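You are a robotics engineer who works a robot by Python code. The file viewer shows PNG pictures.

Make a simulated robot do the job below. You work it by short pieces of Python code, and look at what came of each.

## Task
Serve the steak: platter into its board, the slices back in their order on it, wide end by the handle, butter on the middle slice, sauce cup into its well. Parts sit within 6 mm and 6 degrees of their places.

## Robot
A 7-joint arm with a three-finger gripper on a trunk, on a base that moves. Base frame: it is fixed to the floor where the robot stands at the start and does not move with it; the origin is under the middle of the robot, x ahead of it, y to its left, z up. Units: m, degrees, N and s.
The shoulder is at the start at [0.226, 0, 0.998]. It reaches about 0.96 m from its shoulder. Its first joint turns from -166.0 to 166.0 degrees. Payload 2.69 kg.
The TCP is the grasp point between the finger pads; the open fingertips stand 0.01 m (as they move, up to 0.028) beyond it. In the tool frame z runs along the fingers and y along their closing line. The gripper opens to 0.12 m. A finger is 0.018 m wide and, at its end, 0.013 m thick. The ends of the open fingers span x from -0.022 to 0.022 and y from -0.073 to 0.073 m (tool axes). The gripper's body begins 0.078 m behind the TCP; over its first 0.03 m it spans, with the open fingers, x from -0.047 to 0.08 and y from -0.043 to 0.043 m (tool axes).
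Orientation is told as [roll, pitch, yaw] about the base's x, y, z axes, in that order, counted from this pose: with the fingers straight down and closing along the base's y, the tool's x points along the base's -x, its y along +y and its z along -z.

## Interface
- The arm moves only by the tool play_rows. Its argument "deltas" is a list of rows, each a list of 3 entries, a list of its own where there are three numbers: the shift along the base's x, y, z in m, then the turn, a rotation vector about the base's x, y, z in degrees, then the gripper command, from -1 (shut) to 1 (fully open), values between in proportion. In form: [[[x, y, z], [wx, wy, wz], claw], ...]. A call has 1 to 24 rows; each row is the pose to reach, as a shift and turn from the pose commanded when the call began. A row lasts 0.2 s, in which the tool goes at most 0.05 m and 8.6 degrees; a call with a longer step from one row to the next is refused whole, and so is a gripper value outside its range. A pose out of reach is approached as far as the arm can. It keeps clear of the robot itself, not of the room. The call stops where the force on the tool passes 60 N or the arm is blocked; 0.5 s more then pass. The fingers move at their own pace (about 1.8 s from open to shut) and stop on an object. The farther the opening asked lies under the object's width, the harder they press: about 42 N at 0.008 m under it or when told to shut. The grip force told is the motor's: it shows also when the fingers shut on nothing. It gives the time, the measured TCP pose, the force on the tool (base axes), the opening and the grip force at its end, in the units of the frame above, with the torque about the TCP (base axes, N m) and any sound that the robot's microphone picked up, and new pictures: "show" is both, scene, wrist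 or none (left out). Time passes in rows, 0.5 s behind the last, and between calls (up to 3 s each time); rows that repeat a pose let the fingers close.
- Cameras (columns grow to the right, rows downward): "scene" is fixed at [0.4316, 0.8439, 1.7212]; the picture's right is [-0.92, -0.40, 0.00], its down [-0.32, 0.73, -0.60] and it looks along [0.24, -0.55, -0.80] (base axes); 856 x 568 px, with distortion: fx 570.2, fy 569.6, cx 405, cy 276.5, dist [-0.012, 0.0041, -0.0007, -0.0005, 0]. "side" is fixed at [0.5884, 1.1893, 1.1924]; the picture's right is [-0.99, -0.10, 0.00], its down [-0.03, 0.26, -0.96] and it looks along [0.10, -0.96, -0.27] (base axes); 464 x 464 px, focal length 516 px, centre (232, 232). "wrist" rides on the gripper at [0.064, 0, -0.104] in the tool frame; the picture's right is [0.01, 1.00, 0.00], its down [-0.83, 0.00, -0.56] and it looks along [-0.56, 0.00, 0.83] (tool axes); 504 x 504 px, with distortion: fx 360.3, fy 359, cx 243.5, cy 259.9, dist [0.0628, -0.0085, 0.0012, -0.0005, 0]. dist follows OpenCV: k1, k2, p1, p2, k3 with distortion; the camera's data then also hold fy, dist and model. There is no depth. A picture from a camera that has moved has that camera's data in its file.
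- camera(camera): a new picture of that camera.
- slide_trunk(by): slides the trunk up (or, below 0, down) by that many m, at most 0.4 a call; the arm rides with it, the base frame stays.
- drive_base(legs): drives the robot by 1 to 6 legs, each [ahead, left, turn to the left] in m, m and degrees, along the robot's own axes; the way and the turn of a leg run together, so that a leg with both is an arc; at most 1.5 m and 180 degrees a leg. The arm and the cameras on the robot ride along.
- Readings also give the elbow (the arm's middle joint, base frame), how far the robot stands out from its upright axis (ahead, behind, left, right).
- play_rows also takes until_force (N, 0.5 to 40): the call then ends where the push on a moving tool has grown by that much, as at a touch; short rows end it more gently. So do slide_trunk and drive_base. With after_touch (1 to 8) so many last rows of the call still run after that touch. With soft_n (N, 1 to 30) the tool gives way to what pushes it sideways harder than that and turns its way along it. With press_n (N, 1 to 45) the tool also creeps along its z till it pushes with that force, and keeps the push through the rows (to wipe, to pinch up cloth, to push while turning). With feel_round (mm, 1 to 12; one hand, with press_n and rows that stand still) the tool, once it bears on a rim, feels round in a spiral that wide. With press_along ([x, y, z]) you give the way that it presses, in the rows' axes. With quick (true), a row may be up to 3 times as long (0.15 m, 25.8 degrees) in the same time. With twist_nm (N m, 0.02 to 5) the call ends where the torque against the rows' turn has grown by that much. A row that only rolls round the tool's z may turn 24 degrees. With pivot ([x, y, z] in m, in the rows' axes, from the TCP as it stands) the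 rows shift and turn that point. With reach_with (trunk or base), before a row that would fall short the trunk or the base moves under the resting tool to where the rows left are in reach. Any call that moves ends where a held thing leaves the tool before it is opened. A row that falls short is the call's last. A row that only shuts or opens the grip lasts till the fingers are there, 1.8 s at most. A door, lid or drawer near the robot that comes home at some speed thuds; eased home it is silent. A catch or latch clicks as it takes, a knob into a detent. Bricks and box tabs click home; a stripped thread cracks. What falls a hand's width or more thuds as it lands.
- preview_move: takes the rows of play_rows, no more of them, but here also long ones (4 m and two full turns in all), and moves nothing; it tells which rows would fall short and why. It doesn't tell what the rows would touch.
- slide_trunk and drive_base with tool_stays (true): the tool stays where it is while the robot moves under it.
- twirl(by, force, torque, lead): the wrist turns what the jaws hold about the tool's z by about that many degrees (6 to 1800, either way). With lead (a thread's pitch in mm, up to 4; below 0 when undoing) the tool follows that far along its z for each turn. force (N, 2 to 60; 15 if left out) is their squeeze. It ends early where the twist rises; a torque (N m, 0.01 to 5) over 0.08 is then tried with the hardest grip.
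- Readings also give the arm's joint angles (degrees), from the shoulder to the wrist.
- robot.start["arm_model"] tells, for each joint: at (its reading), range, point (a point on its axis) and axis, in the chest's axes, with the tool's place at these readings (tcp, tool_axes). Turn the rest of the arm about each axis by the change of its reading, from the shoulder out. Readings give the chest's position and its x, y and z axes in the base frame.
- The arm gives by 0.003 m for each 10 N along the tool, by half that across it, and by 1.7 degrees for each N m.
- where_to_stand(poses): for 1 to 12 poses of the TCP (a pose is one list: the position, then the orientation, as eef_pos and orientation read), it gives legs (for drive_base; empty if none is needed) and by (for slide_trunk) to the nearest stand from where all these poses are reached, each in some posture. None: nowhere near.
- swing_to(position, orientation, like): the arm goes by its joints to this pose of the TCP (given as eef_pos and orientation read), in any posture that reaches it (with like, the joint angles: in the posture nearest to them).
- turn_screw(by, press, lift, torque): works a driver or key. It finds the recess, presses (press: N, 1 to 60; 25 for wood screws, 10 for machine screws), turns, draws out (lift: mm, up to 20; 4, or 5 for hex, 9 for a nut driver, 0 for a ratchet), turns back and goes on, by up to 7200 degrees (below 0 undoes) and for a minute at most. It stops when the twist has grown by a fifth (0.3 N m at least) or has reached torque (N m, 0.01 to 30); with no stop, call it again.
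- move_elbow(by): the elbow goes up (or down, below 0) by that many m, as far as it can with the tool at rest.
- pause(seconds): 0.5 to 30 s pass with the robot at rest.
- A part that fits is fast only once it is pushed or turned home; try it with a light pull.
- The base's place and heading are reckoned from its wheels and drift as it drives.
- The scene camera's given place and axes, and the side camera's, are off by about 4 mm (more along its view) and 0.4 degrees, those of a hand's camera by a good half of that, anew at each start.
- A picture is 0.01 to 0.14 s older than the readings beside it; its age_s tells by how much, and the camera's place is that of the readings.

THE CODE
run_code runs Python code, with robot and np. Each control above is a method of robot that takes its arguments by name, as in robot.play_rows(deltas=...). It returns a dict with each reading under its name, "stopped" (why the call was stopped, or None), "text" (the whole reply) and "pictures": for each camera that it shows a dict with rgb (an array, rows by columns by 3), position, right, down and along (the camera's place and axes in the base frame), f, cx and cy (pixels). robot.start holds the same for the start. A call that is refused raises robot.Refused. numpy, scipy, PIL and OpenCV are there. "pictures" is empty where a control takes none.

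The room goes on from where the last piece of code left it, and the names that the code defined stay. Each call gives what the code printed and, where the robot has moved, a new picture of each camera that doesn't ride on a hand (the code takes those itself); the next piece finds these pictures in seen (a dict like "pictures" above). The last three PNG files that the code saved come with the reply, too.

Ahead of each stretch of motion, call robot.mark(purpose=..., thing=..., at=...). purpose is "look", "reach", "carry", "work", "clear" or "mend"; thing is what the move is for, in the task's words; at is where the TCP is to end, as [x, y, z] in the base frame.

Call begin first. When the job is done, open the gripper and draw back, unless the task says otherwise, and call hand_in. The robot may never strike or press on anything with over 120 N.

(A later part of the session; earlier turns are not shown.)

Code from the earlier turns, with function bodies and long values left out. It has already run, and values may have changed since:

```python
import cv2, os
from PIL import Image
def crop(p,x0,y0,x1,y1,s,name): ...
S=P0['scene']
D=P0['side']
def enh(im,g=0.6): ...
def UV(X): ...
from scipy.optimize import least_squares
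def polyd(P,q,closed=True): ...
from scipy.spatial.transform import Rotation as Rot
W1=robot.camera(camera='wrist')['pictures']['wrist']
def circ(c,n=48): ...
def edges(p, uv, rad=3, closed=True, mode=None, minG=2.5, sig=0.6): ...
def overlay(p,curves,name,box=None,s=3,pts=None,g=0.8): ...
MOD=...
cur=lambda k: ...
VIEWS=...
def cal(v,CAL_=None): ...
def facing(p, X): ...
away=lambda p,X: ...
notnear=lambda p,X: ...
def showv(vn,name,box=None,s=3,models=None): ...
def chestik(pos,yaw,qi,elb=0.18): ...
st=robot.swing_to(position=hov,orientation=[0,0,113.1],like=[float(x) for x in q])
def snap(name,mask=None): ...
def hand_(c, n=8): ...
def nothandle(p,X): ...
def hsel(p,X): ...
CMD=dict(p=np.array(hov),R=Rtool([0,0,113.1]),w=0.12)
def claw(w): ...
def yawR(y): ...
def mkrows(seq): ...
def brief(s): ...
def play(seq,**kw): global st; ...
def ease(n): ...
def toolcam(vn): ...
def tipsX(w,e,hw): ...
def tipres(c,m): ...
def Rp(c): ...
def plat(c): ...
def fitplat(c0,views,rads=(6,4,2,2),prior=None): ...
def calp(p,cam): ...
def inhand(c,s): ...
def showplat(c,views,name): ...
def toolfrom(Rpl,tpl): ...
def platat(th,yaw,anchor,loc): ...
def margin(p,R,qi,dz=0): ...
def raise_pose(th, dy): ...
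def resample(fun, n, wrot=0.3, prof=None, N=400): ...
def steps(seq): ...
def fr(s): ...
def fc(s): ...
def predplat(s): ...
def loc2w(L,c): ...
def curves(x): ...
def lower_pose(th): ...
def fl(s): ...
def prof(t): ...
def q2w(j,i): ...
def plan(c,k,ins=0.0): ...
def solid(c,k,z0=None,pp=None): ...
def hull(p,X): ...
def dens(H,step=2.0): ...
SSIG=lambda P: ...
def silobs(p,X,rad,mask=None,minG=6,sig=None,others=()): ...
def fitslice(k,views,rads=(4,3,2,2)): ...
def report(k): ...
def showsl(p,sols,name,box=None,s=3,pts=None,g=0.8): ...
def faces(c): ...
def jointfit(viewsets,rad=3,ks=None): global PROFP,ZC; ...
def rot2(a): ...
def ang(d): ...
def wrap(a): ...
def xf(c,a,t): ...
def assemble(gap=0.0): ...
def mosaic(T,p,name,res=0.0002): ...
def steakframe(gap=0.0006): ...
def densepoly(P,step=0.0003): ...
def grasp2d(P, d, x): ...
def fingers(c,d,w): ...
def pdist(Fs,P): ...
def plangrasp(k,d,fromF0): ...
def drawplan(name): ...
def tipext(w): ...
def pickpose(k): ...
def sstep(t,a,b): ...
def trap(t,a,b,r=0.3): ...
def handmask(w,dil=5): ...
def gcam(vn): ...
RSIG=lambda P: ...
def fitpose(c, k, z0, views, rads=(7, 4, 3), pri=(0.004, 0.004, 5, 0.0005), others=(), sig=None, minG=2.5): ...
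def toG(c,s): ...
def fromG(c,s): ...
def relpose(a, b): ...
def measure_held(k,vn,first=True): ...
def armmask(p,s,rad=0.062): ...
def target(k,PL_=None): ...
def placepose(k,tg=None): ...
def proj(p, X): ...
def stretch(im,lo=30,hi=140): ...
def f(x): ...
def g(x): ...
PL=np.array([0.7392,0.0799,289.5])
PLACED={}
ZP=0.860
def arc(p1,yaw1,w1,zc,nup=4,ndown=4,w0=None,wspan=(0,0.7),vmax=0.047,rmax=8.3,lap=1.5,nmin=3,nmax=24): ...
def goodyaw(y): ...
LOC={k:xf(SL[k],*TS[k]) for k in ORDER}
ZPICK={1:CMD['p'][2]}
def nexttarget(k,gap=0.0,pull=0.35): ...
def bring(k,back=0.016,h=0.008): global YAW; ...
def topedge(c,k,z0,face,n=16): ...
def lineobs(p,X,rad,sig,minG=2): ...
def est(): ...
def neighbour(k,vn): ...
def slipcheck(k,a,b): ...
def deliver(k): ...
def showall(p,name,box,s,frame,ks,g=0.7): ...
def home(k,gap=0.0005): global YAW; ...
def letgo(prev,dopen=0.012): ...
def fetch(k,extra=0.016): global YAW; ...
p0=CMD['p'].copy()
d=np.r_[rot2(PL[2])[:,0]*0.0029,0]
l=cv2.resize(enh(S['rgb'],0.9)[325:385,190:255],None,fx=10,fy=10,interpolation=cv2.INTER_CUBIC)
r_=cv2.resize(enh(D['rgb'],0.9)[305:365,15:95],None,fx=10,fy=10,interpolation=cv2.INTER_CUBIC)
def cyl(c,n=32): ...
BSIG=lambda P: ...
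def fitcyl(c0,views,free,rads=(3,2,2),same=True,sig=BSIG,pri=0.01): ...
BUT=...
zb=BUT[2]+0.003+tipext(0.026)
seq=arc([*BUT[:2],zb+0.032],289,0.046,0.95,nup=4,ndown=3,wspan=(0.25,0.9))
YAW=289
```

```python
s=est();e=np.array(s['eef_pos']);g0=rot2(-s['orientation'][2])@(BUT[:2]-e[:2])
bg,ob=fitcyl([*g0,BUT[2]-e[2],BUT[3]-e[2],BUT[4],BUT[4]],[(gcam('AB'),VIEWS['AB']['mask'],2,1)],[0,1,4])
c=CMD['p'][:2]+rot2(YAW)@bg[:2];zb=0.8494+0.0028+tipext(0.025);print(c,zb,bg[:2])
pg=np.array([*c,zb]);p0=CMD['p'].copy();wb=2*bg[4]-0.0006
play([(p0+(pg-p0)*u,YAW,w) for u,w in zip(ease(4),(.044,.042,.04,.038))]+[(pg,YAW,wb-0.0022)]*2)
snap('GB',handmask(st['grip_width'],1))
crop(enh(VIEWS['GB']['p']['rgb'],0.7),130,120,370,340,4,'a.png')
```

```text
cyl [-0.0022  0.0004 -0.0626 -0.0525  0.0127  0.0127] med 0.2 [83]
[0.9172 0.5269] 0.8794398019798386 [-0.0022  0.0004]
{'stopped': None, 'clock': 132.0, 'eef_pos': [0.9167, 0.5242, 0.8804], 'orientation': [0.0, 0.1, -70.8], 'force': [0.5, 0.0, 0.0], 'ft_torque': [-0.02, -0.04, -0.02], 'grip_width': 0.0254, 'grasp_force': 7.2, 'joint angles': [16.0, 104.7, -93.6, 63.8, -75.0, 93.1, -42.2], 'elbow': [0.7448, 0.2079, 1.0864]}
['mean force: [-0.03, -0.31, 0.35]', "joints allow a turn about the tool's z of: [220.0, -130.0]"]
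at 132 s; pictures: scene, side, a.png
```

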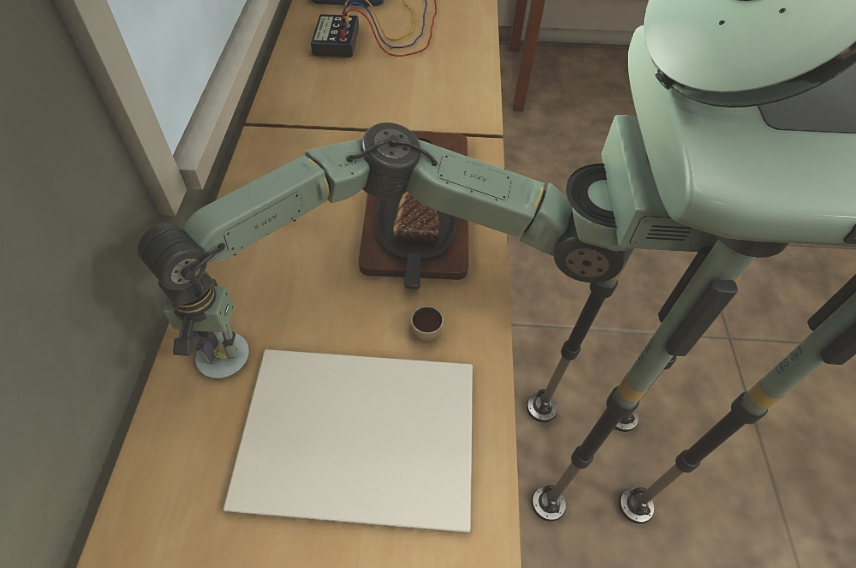

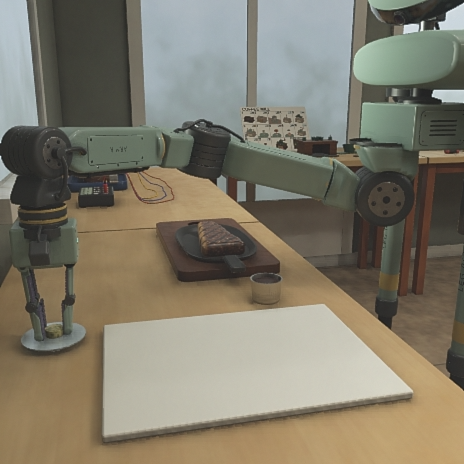

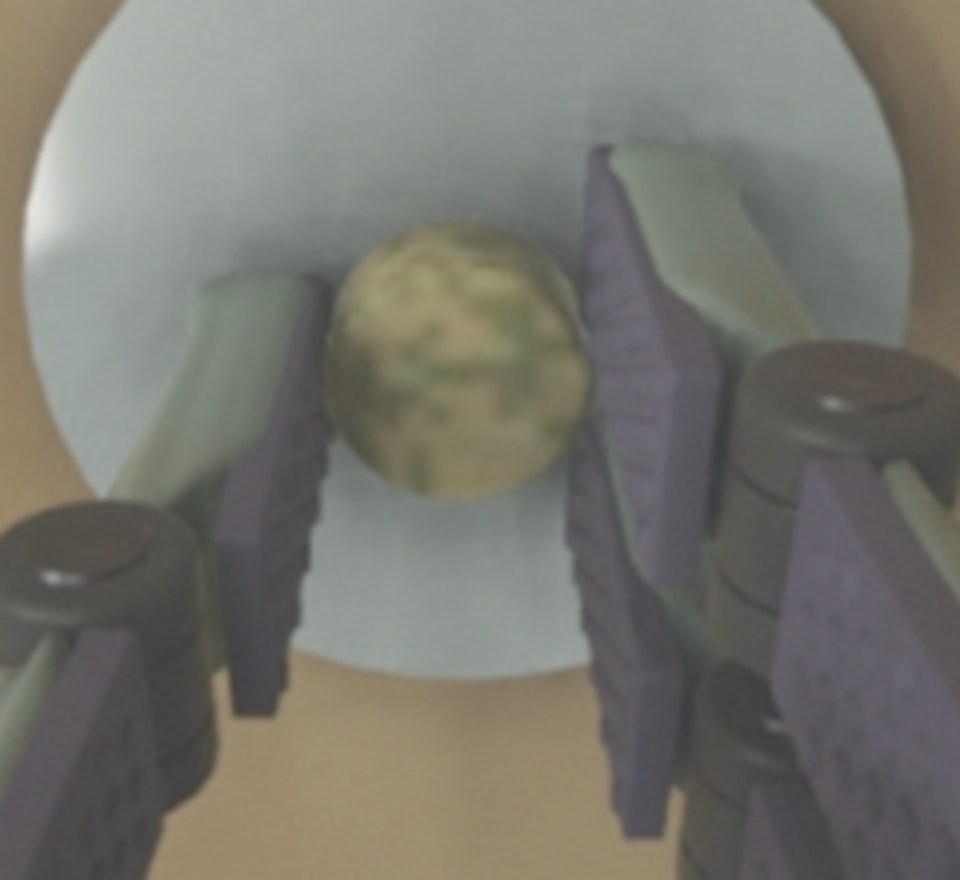

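```python
s=est();e=np.array(s['eef_pos'])
bh,ob=fitcyl([0,0,BUT[2]-e[2],BUT[3]-e[2],0.0127,0.0127],[(gcam('GB'),None,2,1)],[0,1]);ZB=CMD['p'][2]
P=plan(LOC[2],2);M=cv2.moments((P*1e4).astype(np.float32));cen=np.array([M['m10'],M['m01']])/M['m00']/1e4;cm=LOC[2][:8].reshape(4,2).mean(0);bb=(P.min(0)+P.max(0))/2
print('centroid',cen,'corners',cm,'box',bb)
BL=(cen*0.5+cm*0.3+bb*0.2);print(BL)
a,t=relpose(LOC[2],PLACED[2]);spot=rot2(a)@BL+t+0.0006*rot2(PL[2])[:,0];print(spot)
ztop=ZP+0.0293;zset=ZB+(ztop-0.8494);c=spot-rot2(YAW)@bh[:2]
robot.mark(purpose='carry',thing='butter',at=[float(c[0]),float(c[1]),float(zset)])
seq=arc([*c,zset+0.02],YAW,CMD['w'],0.96,nup=5,ndown=3,lap=2);print(len(seq),[x.max() for x in steps(seq)])
play(seq)
snap('HB',handmask(st['grip_width'],1));s=est()
p=gcam('HB');p2=dict(p);p2['rgb']=stretch(p['rgb'],25,150)
sols=[solid(toG(PLACED[i],s),i,ZP-s['eef_pos'][2]) for i in PLACED]
Image.fromarray(np.hstack([showsl(p2,sols,None,(70,0,420,420),2.4,None,1),showsl(p2,[],None,(70,0,420,420),2.4,None,1)])).save('a.png')
```

```text
cyl [-0.001   0.0001 -0.0305 -0.0204  0.0127  0.0127] med 0.21 [92]
centroid [-0.0028 -0.0024] corners [-0.0023  0.0003] box [-0.0055  0.0001]
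[-0.0032 -0.0011]
[0.7373 0.0802]
19 [np.float64(0.045), np.float64(0.0)]
{'stopped': None, 'clock': 136.2, 'eef_pos': [0.7363, 0.0783, 0.9375], 'orientation': [0.0, 0.1, -70.8], 'force': [0.8, 1.0, 0.0], 'ft_torque': [0.02, 0.01, 0.01], 'grip_width': 0.0254, 'grasp_force': 7.4, 'joint angles': [98.4, 104.3, -66.9, 126.1, -64.4, 99.2, -57.3], 'elbow': [0.4952, -0.1824, 1.1006]}
["joints allow a turn about the tool's z of: [40.0, -120.0]"]
at 136 s; pictures: scene, side, a.png
```

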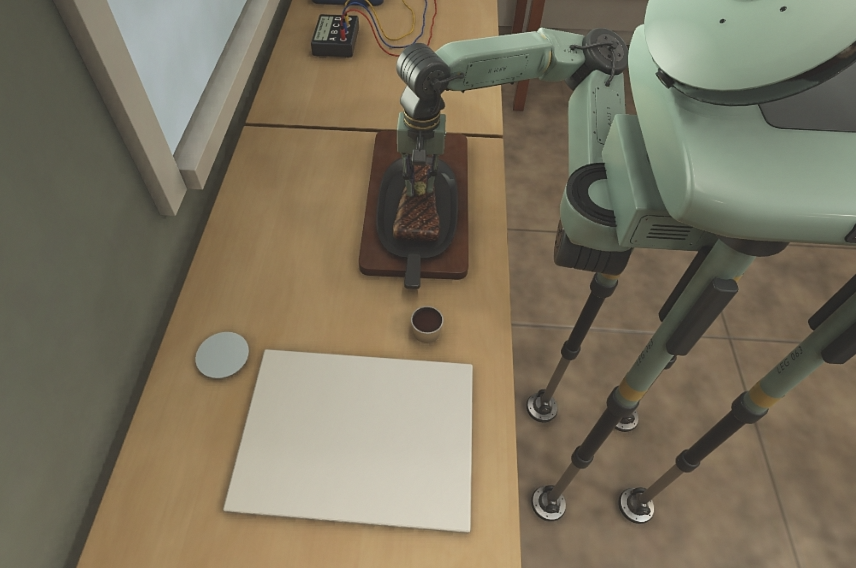

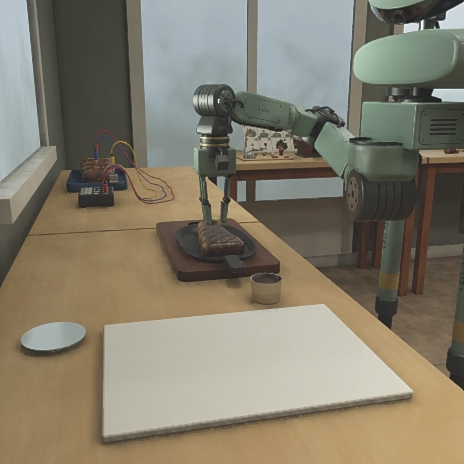

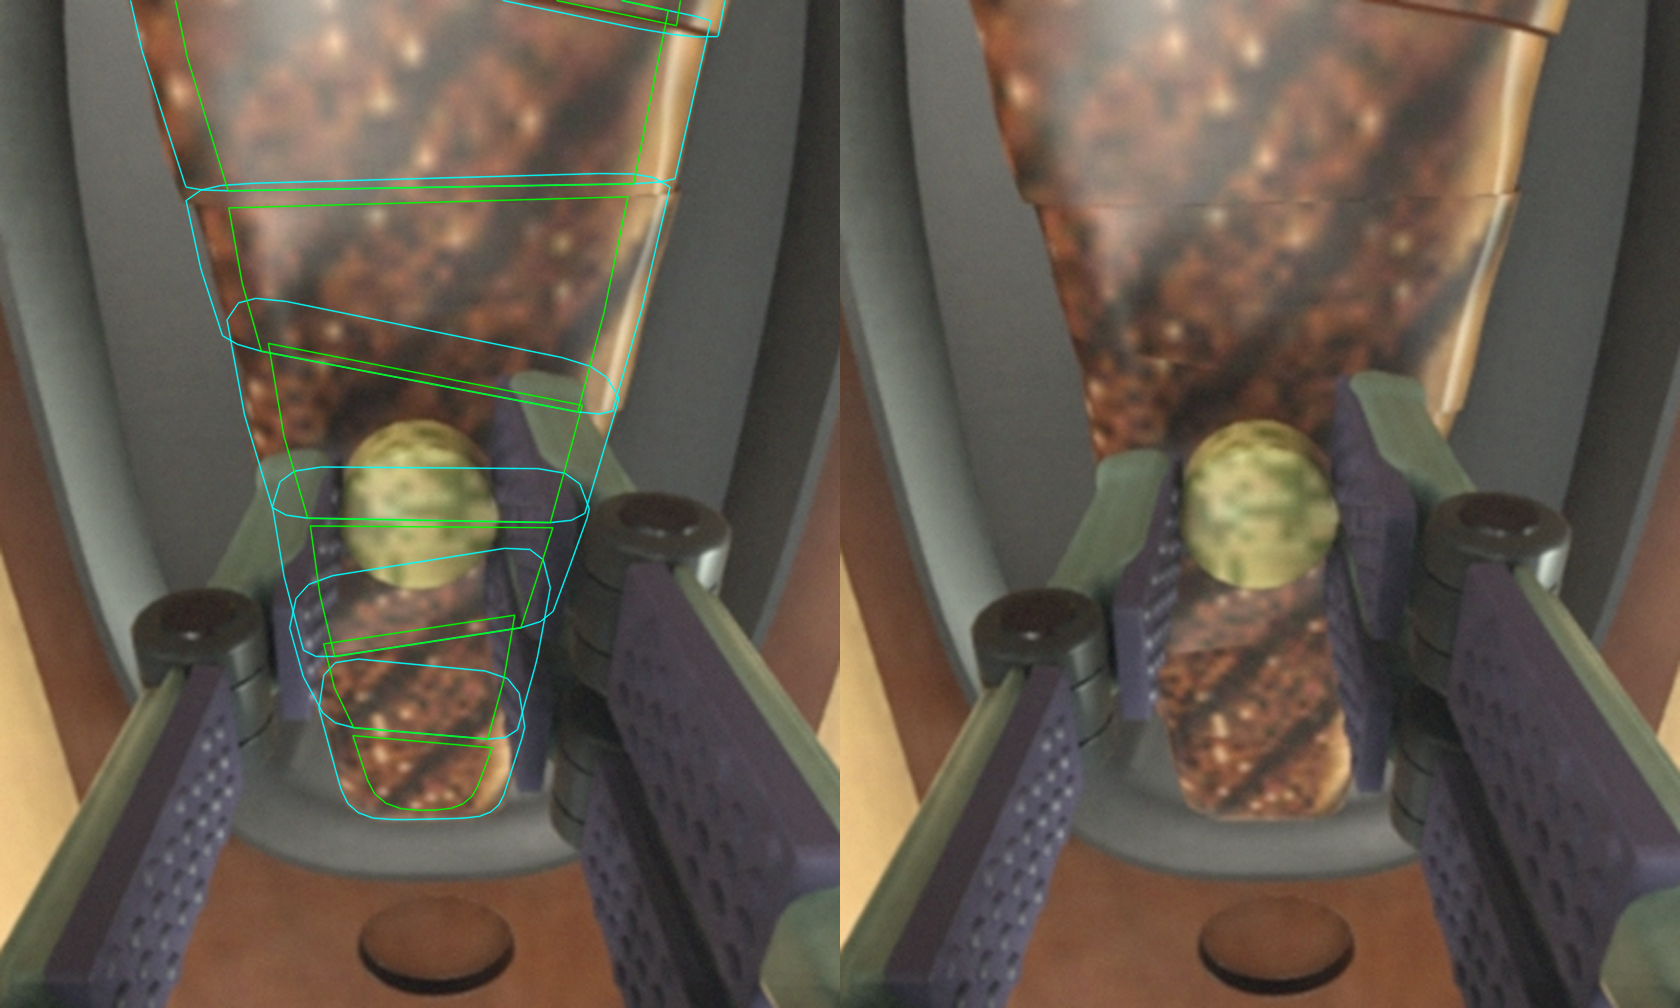

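```python
s=est();spot2=spot+0.0007*rot2(PL[2])[:,1]
c=spot2-rot2(YAW)@bh[:2]+CMD['p'][:2]-s['eef_pos'][:2];pg=np.array([*c,zset-0.0003]);p0=CMD['p'].copy();print(pg-p0)
play([(p0+(pg-p0)*u,YAW,CMD['w']) for u in(0.3,0.68,0.92,1)])
snap('PB',handmask(st['grip_width'],1));s=est()
p=gcam('PB');p2=dict(p);p2['rgb']=stretch(p['rgb'],25,150)
sols=[solid(toG(PLACED[i],s),i,ZP-s['eef_pos'][2]) for i in(2,)]
Image.fromarray(np.hstack([showsl(p2,sols,None,(70,0,420,420),2.4,None,1),showsl(p2,[],None,(70,0,420,420),2.4,None,1)])).save('a.png')
l=cv2.resize(enh(S['rgb'],0.9)[295:355,400:455],None,fx=10,fy=10,interpolation=cv2.INTER_CUBIC)
Dc=robot.camera(camera='side')['pictures']['side']
r_=cv2.resize(enh(Dc['rgb'],0.9)[258:318,238:295],None,fx=10,fy=10,interpolation=cv2.INTER_CUBIC)
r2=cv2.resize(enh(Dc['rgb'],0.7)[195:255,185:245],None,fx=10,fy=10,interpolation=cv2.INTER_CUBIC)
Image.fromarray(np.hstack([l,r_,r2])).save('b.png')
```

```text
[ 0.0013  0.0007 -0.0203]
{'stopped': None, 'clock': 137.2, 'eef_pos': [0.7396, 0.0802, 0.9226], 'orientation': [0.0, 0.1, -70.8], 'force': [-0.4, 0.4, 8.3], 'ft_torque': [0.0, 0.07, -0.04], 'grip_width': 0.0254, 'grasp_force': 7.1, 'joint angles': [98.1, 103.2, -69.0, 127.1, -66.5, 98.0, -56.9], 'elbow': [0.4978, -0.1825, 1.0959]}
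["joints allow a turn about the tool's z of: [50.0, -120.0]"]
at 137 s; pictures: scene, side, a.png, b.png
```

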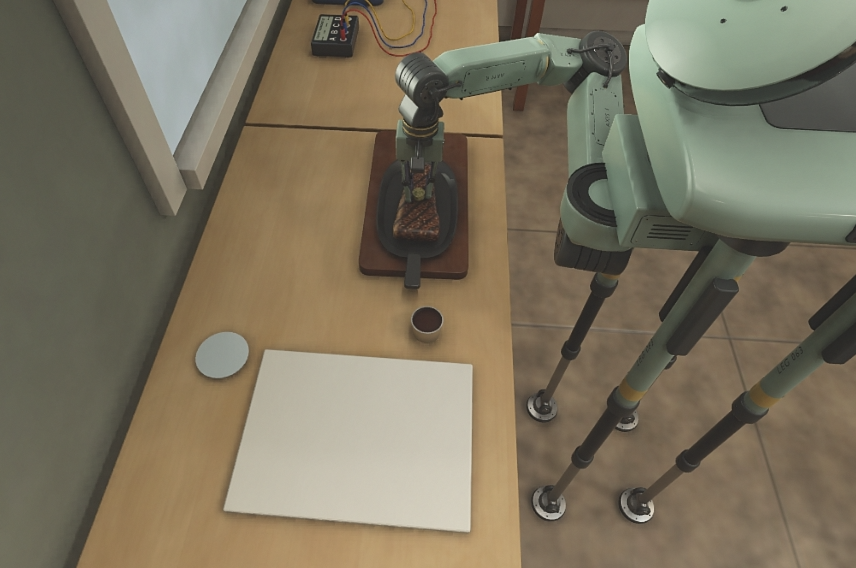

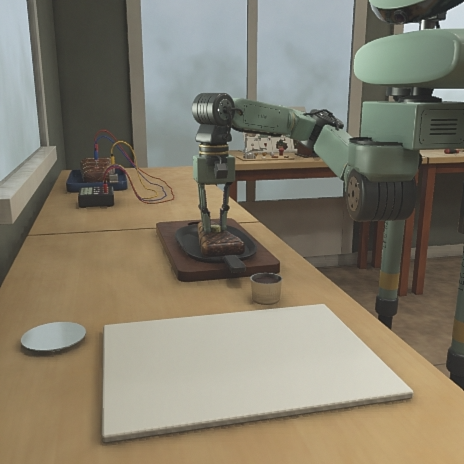

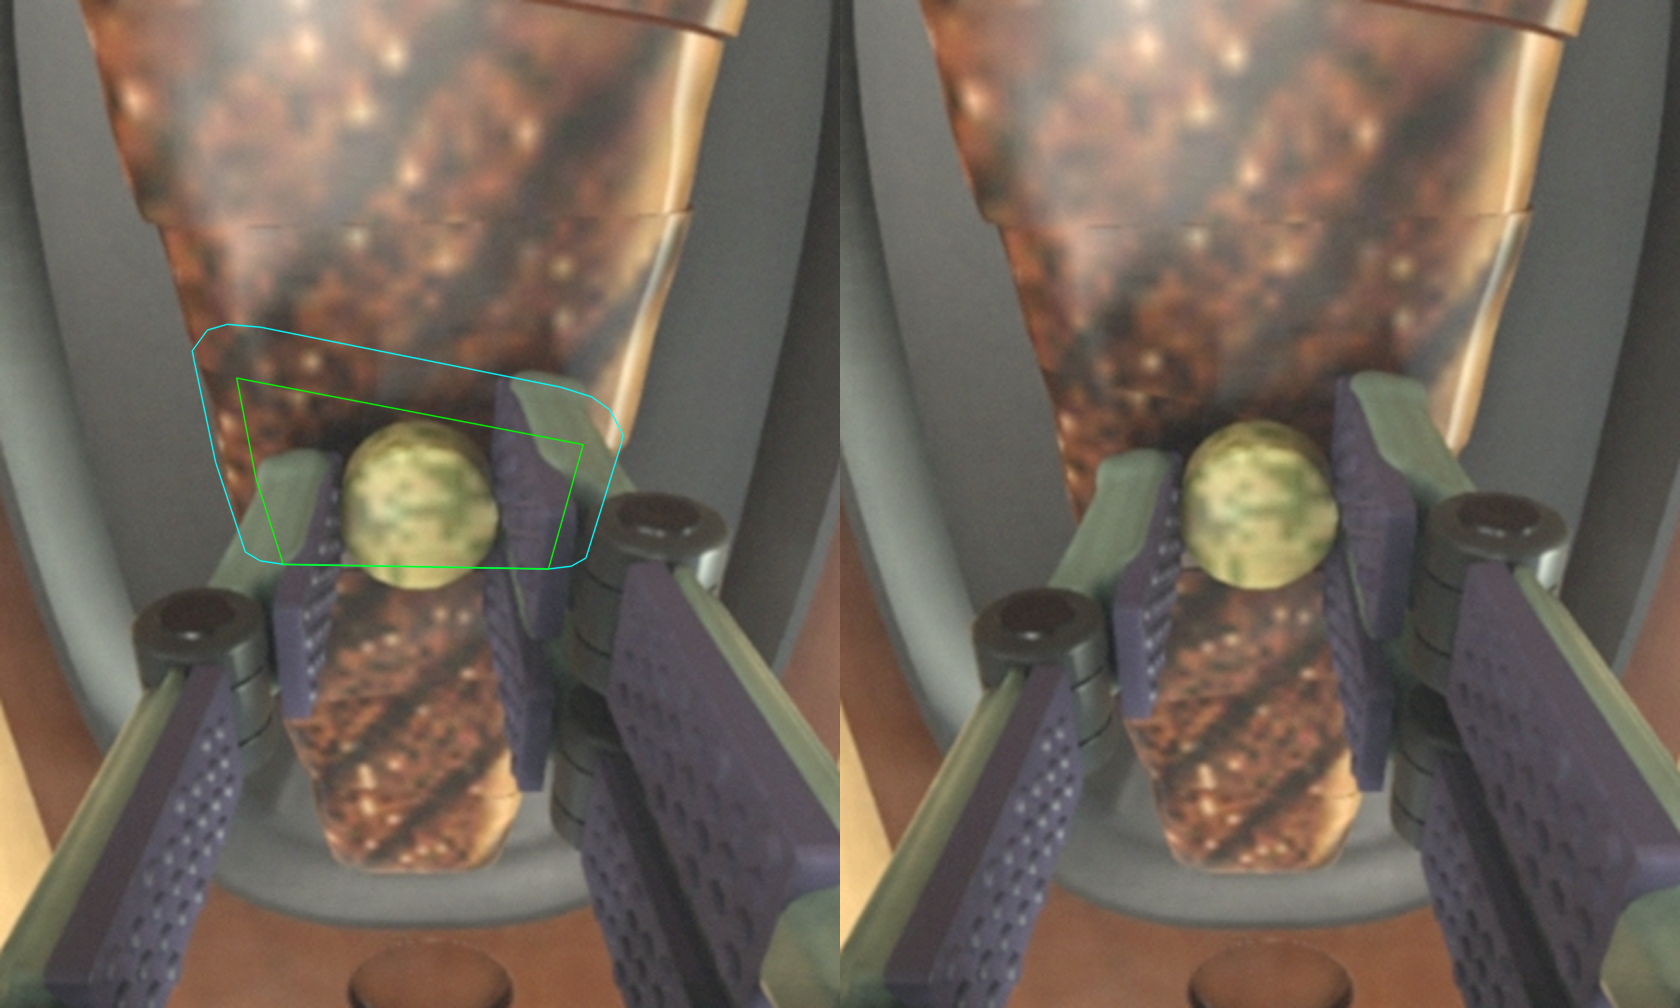

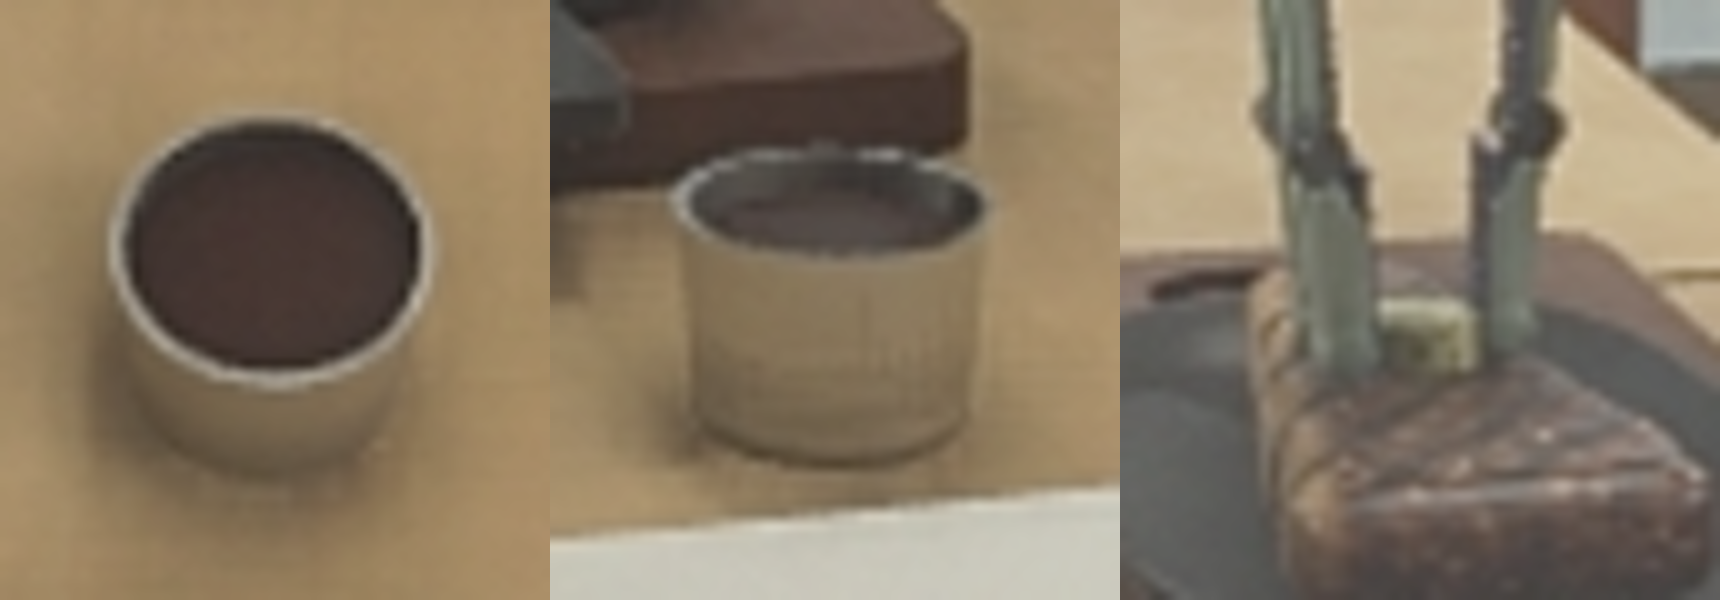

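```python
p0=CMD['p'].copy()
robot.mark(purpose='clear',thing='butter',at=[float(x) for x in p0+[0,0,0.04]])
play([(p0+[0,0,0.0028],YAW,CMD['w']),(p0+[0,0,0.0028],YAW,0.04)]);snap('RB',handmask(st['grip_width'],1))
crop(stretch(VIEWS['RB']['p']['rgb'],25,150),70,60,420,420,2.6,'b.png')
cu=MOD['cup'][1];zc_=0.857+tipext(0.057)
robot.mark(purpose='reach',thing='sauce cup',at=[float(cu[0]),float(cu[1]),float(zc_)])
seq=arc([*cu[:2],zc_+0.04],YAW,0.078,0.958,nup=3,ndown=3,wspan=(0.2,0.8),lap=1);print(len(seq),[x.max() for x in steps(seq)])
play(seq)
snap('AC',handmask(st['grip_width']))
overlay(cal('AC'),[circ([*cu[:3],0.0283]),circ([*cu[:2],0.838,0.0245])],'a.png',(60,40,440,420),3);
```

```text
{'stopped': None, 'clock': 138.1, 'eef_pos': [0.7396, 0.0802, 0.9225], 'orientation': [0.1, 0.2, -70.8], 'force': [0.2, 0.0, 0.1], 'ft_torque': [0.01, -0.07, 0.01], 'grip_width': 0.0404, 'grasp_force': 0.2, 'joint angles': [98.2, 103.2, -68.9, 127.2, -66.5, 97.9, -56.9], 'elbow': [0.4978, -0.1825, 1.0959]}
["joints allow a turn about the tool's z of: [40.0, -120.0]"]
13 [np.float64(0.044), np.float64(0.0)]
{'stopped': None, 'clock': 141.3, 'eef_pos': [0.615, 0.3378, 0.9239], 'orientation': [-0.1, 0.1, -70.9], 'force': [0.6, 0.1, -0.8], 'ft_torque': [0.02, -0.03, 0.01], 'grip_width': 0.0781, 'grasp_force': 0.0, 'joint angles': [54.9, 109.7, -65.0, 137.2, -58.3, 91.1, -2.8], 'elbow': [0.6897, -0.0173, 1.1342]}
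["joints allow a turn about the tool's z of: [180.0, -180.0]"]
at 141 s; pictures: scene, side, b.png, a.png
```

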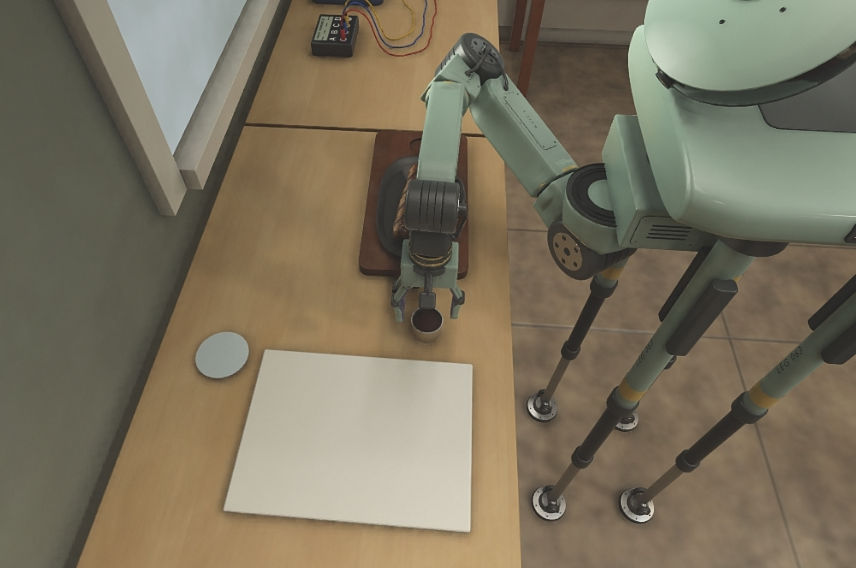

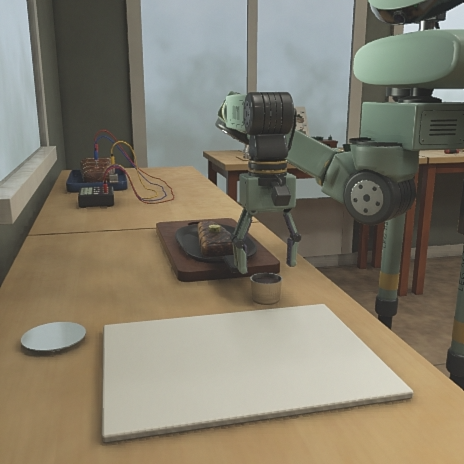

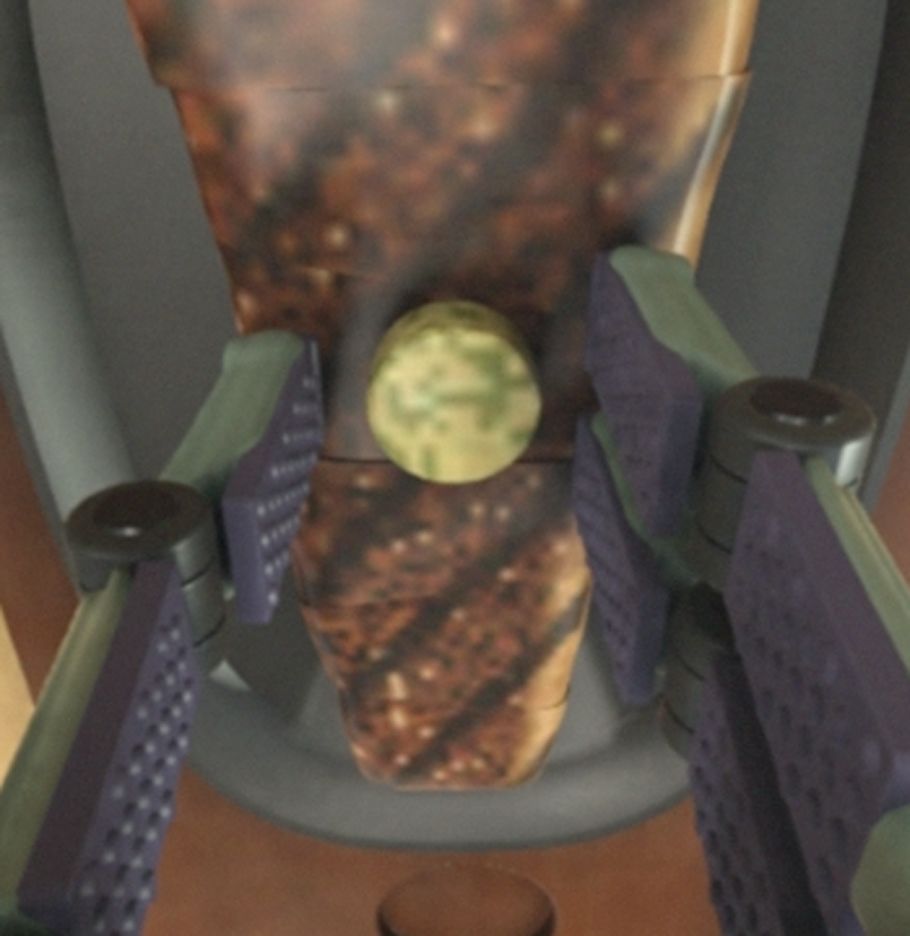

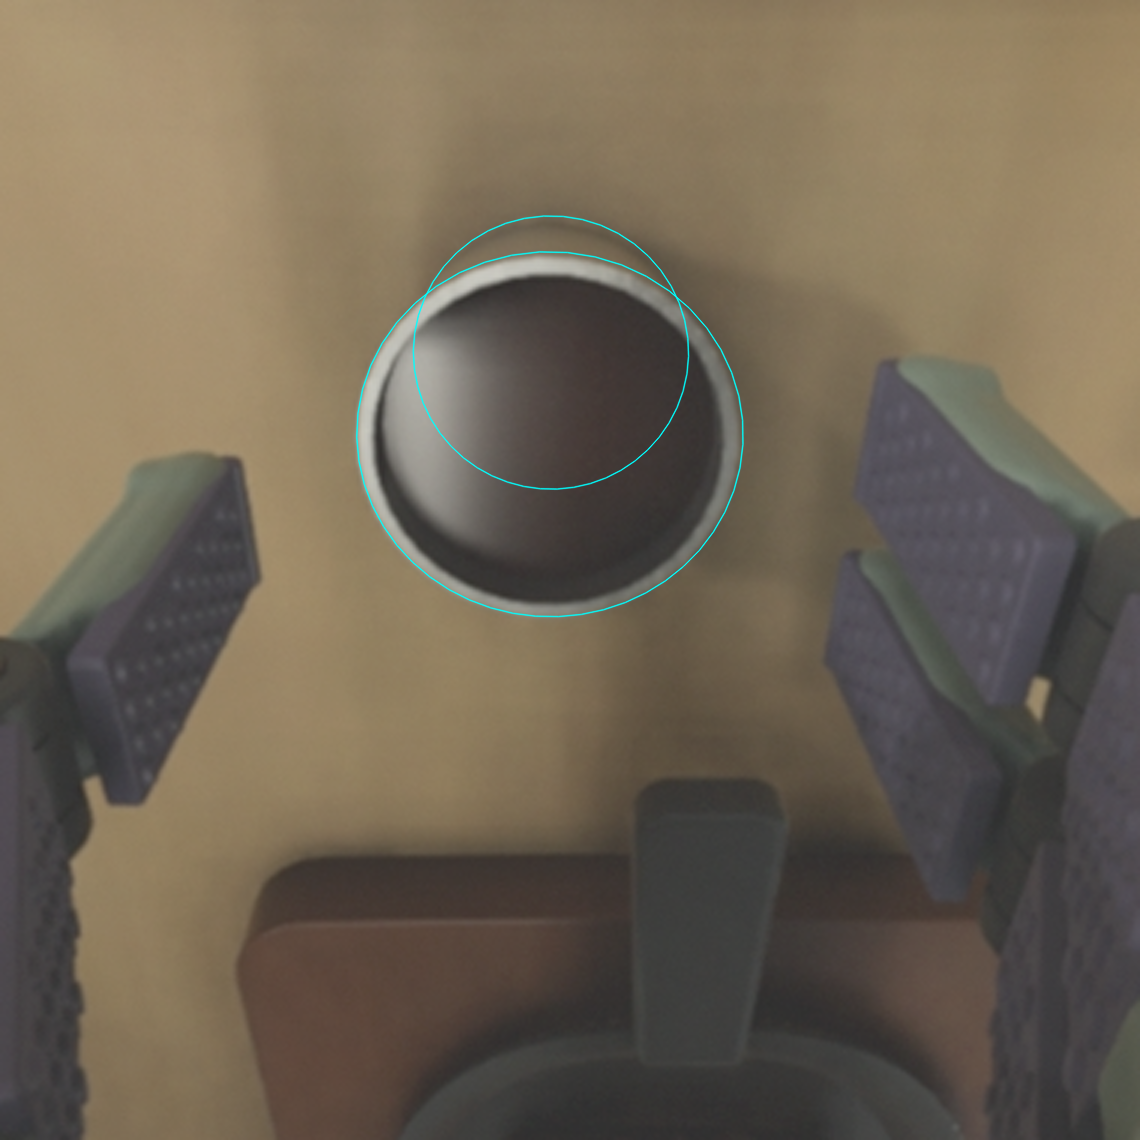

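```python
pg=np.array([*CMD['p'][:2],zc_]);p0=CMD['p'].copy()
play([(p0+(pg-p0)*u,YAW,w) for u,w in zip(ease(4),(.077,.075,.072,.069))]+[(pg,YAW,0.0522)]*2)
snap('GC',handmask(st['grip_width'],1));ZCUP=CMD['p'][2];stC=st
ws=[]
for vn in('H3','P3','P1','R1','HB'):
    p=cal(vn);c=MOD['well'][1].copy()
    for rad in(5,3):
        X=circ(c,64);uv=proj(p,X);e,n,ok=edges(p,uv,rad,mode=lambda P:P[...,0],minG=4);ok&=(facing(p,X)<0.05)&(uv[:,1]<417)
        r=least_squares(lambda x:np.r_[((proj(p,circ([x[0],x[1],0.8597,x[2]],64))[ok]-e[ok])*n[ok]).sum(1),(x[2]-0.0263)/0.0004],c[[0,1,3]],x_scale=0.001,loss='cauchy',f_scale=0.4);c[[0,1,3]]=r.x
    s_=VIEWS[vn]['st'];g=gcam(vn);cg=rot2(s_['orientation'][2])@g['position'][:2]+s_['eef_pos'][:2];dz=g['position'][2]+s_['eef_pos'][2]-p['position'][2]
    print(vn,r.x,ok.sum(),'cam by eef - by picture',np.round((cg-p['position'][:2])*1000,1),round(dz*1000,1));ws.append(r.x)
ws=np.array(ws);print(ws.mean(0),ws.std(0))
s=est();e_=np.array(s['eef_pos']);p=gcam('GC');c=np.array([0,0,0.879-e_[2],0.0256])
for rad in(8,3):
    X=circ(c,64);uv=proj(p,X);e,n,ok=edges(p,uv,rad,mode=lambda P:P[...,2],minG=6)
    r=least_squares(lambda x:np.r_[((proj(p,circ(x,64))[ok]-e[ok])*n[ok]).sum(1),(x[2]-0.879+e_[2])/0.0003],c,x_scale=0.001,loss='cauchy',f_scale=0.4);c=r.x
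print('cup in hand',c);cupG=c
overlay(p,[circ(c),circ([c[0],c[1],0.838-e_[2],0.0245])],'a.png',(100,100,400,400),3.5,e[ok]);
```

```text
{'stopped': None, 'clock': 143.1, 'eef_pos': [0.6162, 0.3393, 0.8824], 'orientation': [0.0, 0.0, -71.0], 'force': [-1.0, 0.5, -0.5], 'ft_torque': [-0.02, 0.05, 0.0], 'grip_width': 0.0533, 'grasp_force': 2.0, 'joint angles': [54.0, 108.1, -71.5, 140.4, -64.3, 87.4, -1.2], 'elbow': [0.6956, -0.0136, 1.1198]}
['mean force: [0.24, -0.28, -0.18]', "joints allow a turn about the tool's z of: [180.0, -180.0]"]
H3 [ 0.8054 -0.0991  0.0265] 36 cam by eef - by picture [2.  2.8] -0.7
P3 [ 0.8059 -0.0992  0.0265] 36 cam by eef - by picture [1.5 0.2] -1.9
P1 [ 0.8059 -0.0987  0.0264] 14 cam by eef - by picture [0.9 1.1] -0.7
R1 [ 0.8065 -0.0992  0.0264] 13 cam by eef - by picture [0.9 1.1] -0.6
HB [ 0.8054 -0.0953  0.0261] 35 cam by eef - by picture [0.1 1. ] -0.5
[ 0.8058 -0.0983  0.0264] [0.0004 0.0015 0.0001]
cup in hand [ 0.0003  0.0001 -0.0042  0.0256]
at 143 s; pictures: scene, side, a.png
```

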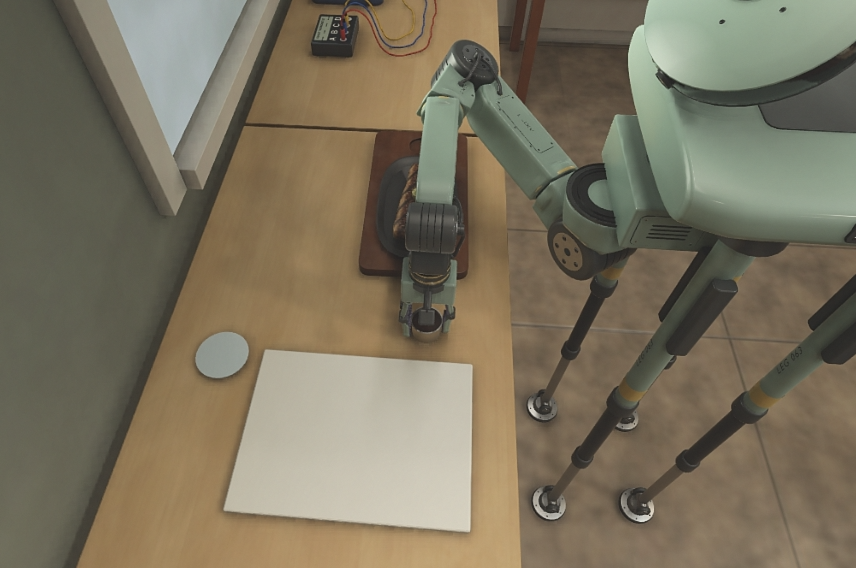

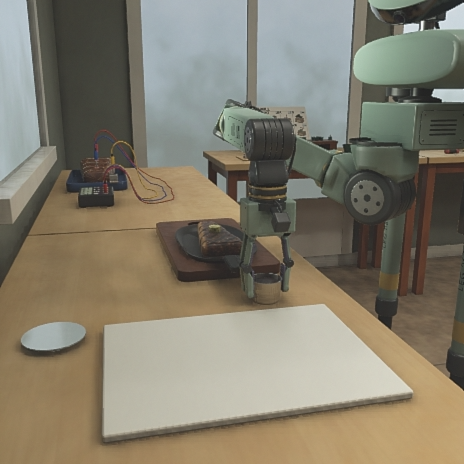

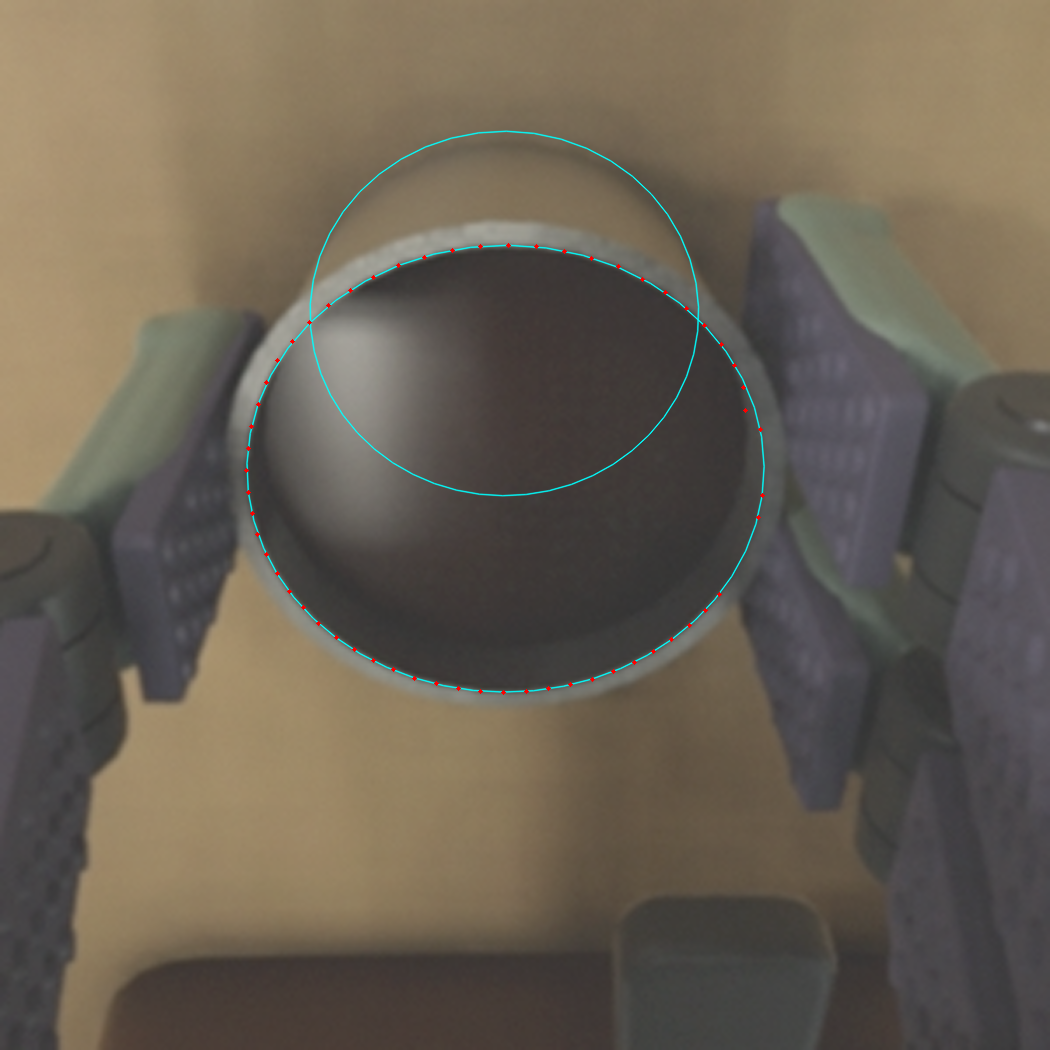

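```python
def gworld(vn):
    s_=VIEWS[vn]['st'];g=gcam(vn);Rz=Rot.from_euler('z',s_['orientation'][2],degrees=True).as_matrix();q=dict(g)
    q['position']=Rz@g['position']+s_['eef_pos']
    for k in('right','down','along'):q[k]=Rz@g[k]
    return q
def fitwell(p,c,zz):
    c=c.copy()
    for rad in(6,3):
        X=circ(c,64);uv=proj(p,X);e,n,ok=edges(p,uv,rad,mode=lambda P:P[...,0],minG=4);ok&=(facing(p,X)<0.05)&(uv[:,1]<417)
        r=least_squares(lambda x:np.r_[((proj(p,circ([x[0],x[1],zz,x[2]],64))[ok]-e[ok])*n[ok]).sum(1),(x[2]-0.0264)/0.0004],c[[0,1,3]],x_scale=0.001,loss='cauchy',f_scale=0.4);c[[0,1,3]]=r.x
    return c
ws=np.array([fitwell(gworld(vn),MOD['well'][1]+[0,0.002,0,0],0.8597) for vn in('H3','P3','P1','R1','HB')]);print(ws);WELL=np.median(ws,0)
play([(CMD['p'],YAW,0.0484)]);assert st['grasp_force']>12
zin=ZCUP+(0.854-0.838);c=WELL[:2]-rot2(YAW)@cupG[:2]
robot.mark(purpose='carry',thing='sauce cup',at=[float(c[0]),float(c[1]),float(zin)])
seq=arc([*c,zin+0.018],YAW,CMD['w'],0.972,nup=6,ndown=5,lap=2.5,vmax=0.04);print(len(seq),steps(seq)[0])
print(np.round([[UV(q[0])[1],q[0][2]-0.0455] for q in seq],3).T)
play(seq);snap('HC',handmask(st['grip_width'],1))
p=gworld('HC');p['rgb']=stretch(p['rgb'],25,150)
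overlay(p,[circ(WELL)],'a.png',None,2.4,g=1)
Sc,Dc=robot.camera(camera='scene')['pictures']['scene'],robot.camera(camera='side')['pictures']['side']
l=cv2.resize(enh(Sc['rgb'],0.7)[105:175,385:455],None,fx=10,fy=10,interpolation=cv2.INTER_CUBIC)
r_=cv2.resize(enh(Dc['rgb'],0.7)[175:245,165:235],None,fx=10,fy=10,interpolation=cv2.INTER_CUBIC)
Image.fromarray(np.hstack([l,r_])).save('b.png')
```

```text
[[ 0.8064 -0.094   0.8597  0.0263]
 [ 0.8065 -0.0965  0.8597  0.0262]
 [ 0.8059 -0.0973  0.8597  0.0264]
 [ 0.8066 -0.098   0.8597  0.0264]
 [ 0.8056 -0.0958  0.8597  0.0262]]
{'stopped': None, 'clock': 143.7, 'eef_pos': [0.6163, 0.3393, 0.8825], 'orientation': [0.0, 0.0, -70.9], 'force': [0.3, -0.4, 1.3], 'ft_torque': [-0.02, 0.01, 0.04], 'grip_width': 0.0533, 'grasp_force': 21.8, 'joint angles': [54.0, 108.1, -71.5, 140.4, -64.3, 87.4, -1.2], 'elbow': [0.6956, -0.0136, 1.1198]}
['mean force: [0.23, 0.05, 0.26]', "joints allow a turn about the tool's z of: [180.0, -180.0]"]
23 [0.007 0.016 0.021 0.021 0.018 0.018 0.024 0.033 0.038 0.039 0.039 0.039 0.039 0.039 0.039 0.038 0.033 0.024 0.017 0.016 0.016 0.013 0.006]
[[ 0.115  0.115  0.115  0.114  0.106  0.09   0.066  0.033 -0.005 -0.044 -0.082 -0.121 -0.16  -0.198 -0.237 -0.275 -0.308 -0.332 -0.348 -0.356 -0.357
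  -0.357 -0.357]
 [ 0.845  0.861  0.882  0.904  0.92   0.926  0.926  0.926  0.926  0.926  0.926  0.926  0.926  0.926  0.926  0.926  0.926  0.926  0.921  0.907  0.891
   0.878  0.872]]
{'stopped': None, 'clock': 148.7, 'eef_pos': [0.8049, -0.0963, 0.917], 'orientation': [-0.1, 0.0, -71.0], 'force': [0.5, 0.2, -1.5], 'ft_torque': [-0.02, -0.02, -0.02], 'grip_width': 0.0533, 'grasp_force': 21.5, 'joint angles': [103.8, 102.6, -76.8, 103.2, -74.6, 99.7, -87.8], 'elbow': [0.4643, -0.1926, 1.0821]}
["joints allow a turn about the tool's z of: [90.0, -80.0]"]
at 149 s; pictures: scene, side, a.png, b.png
```

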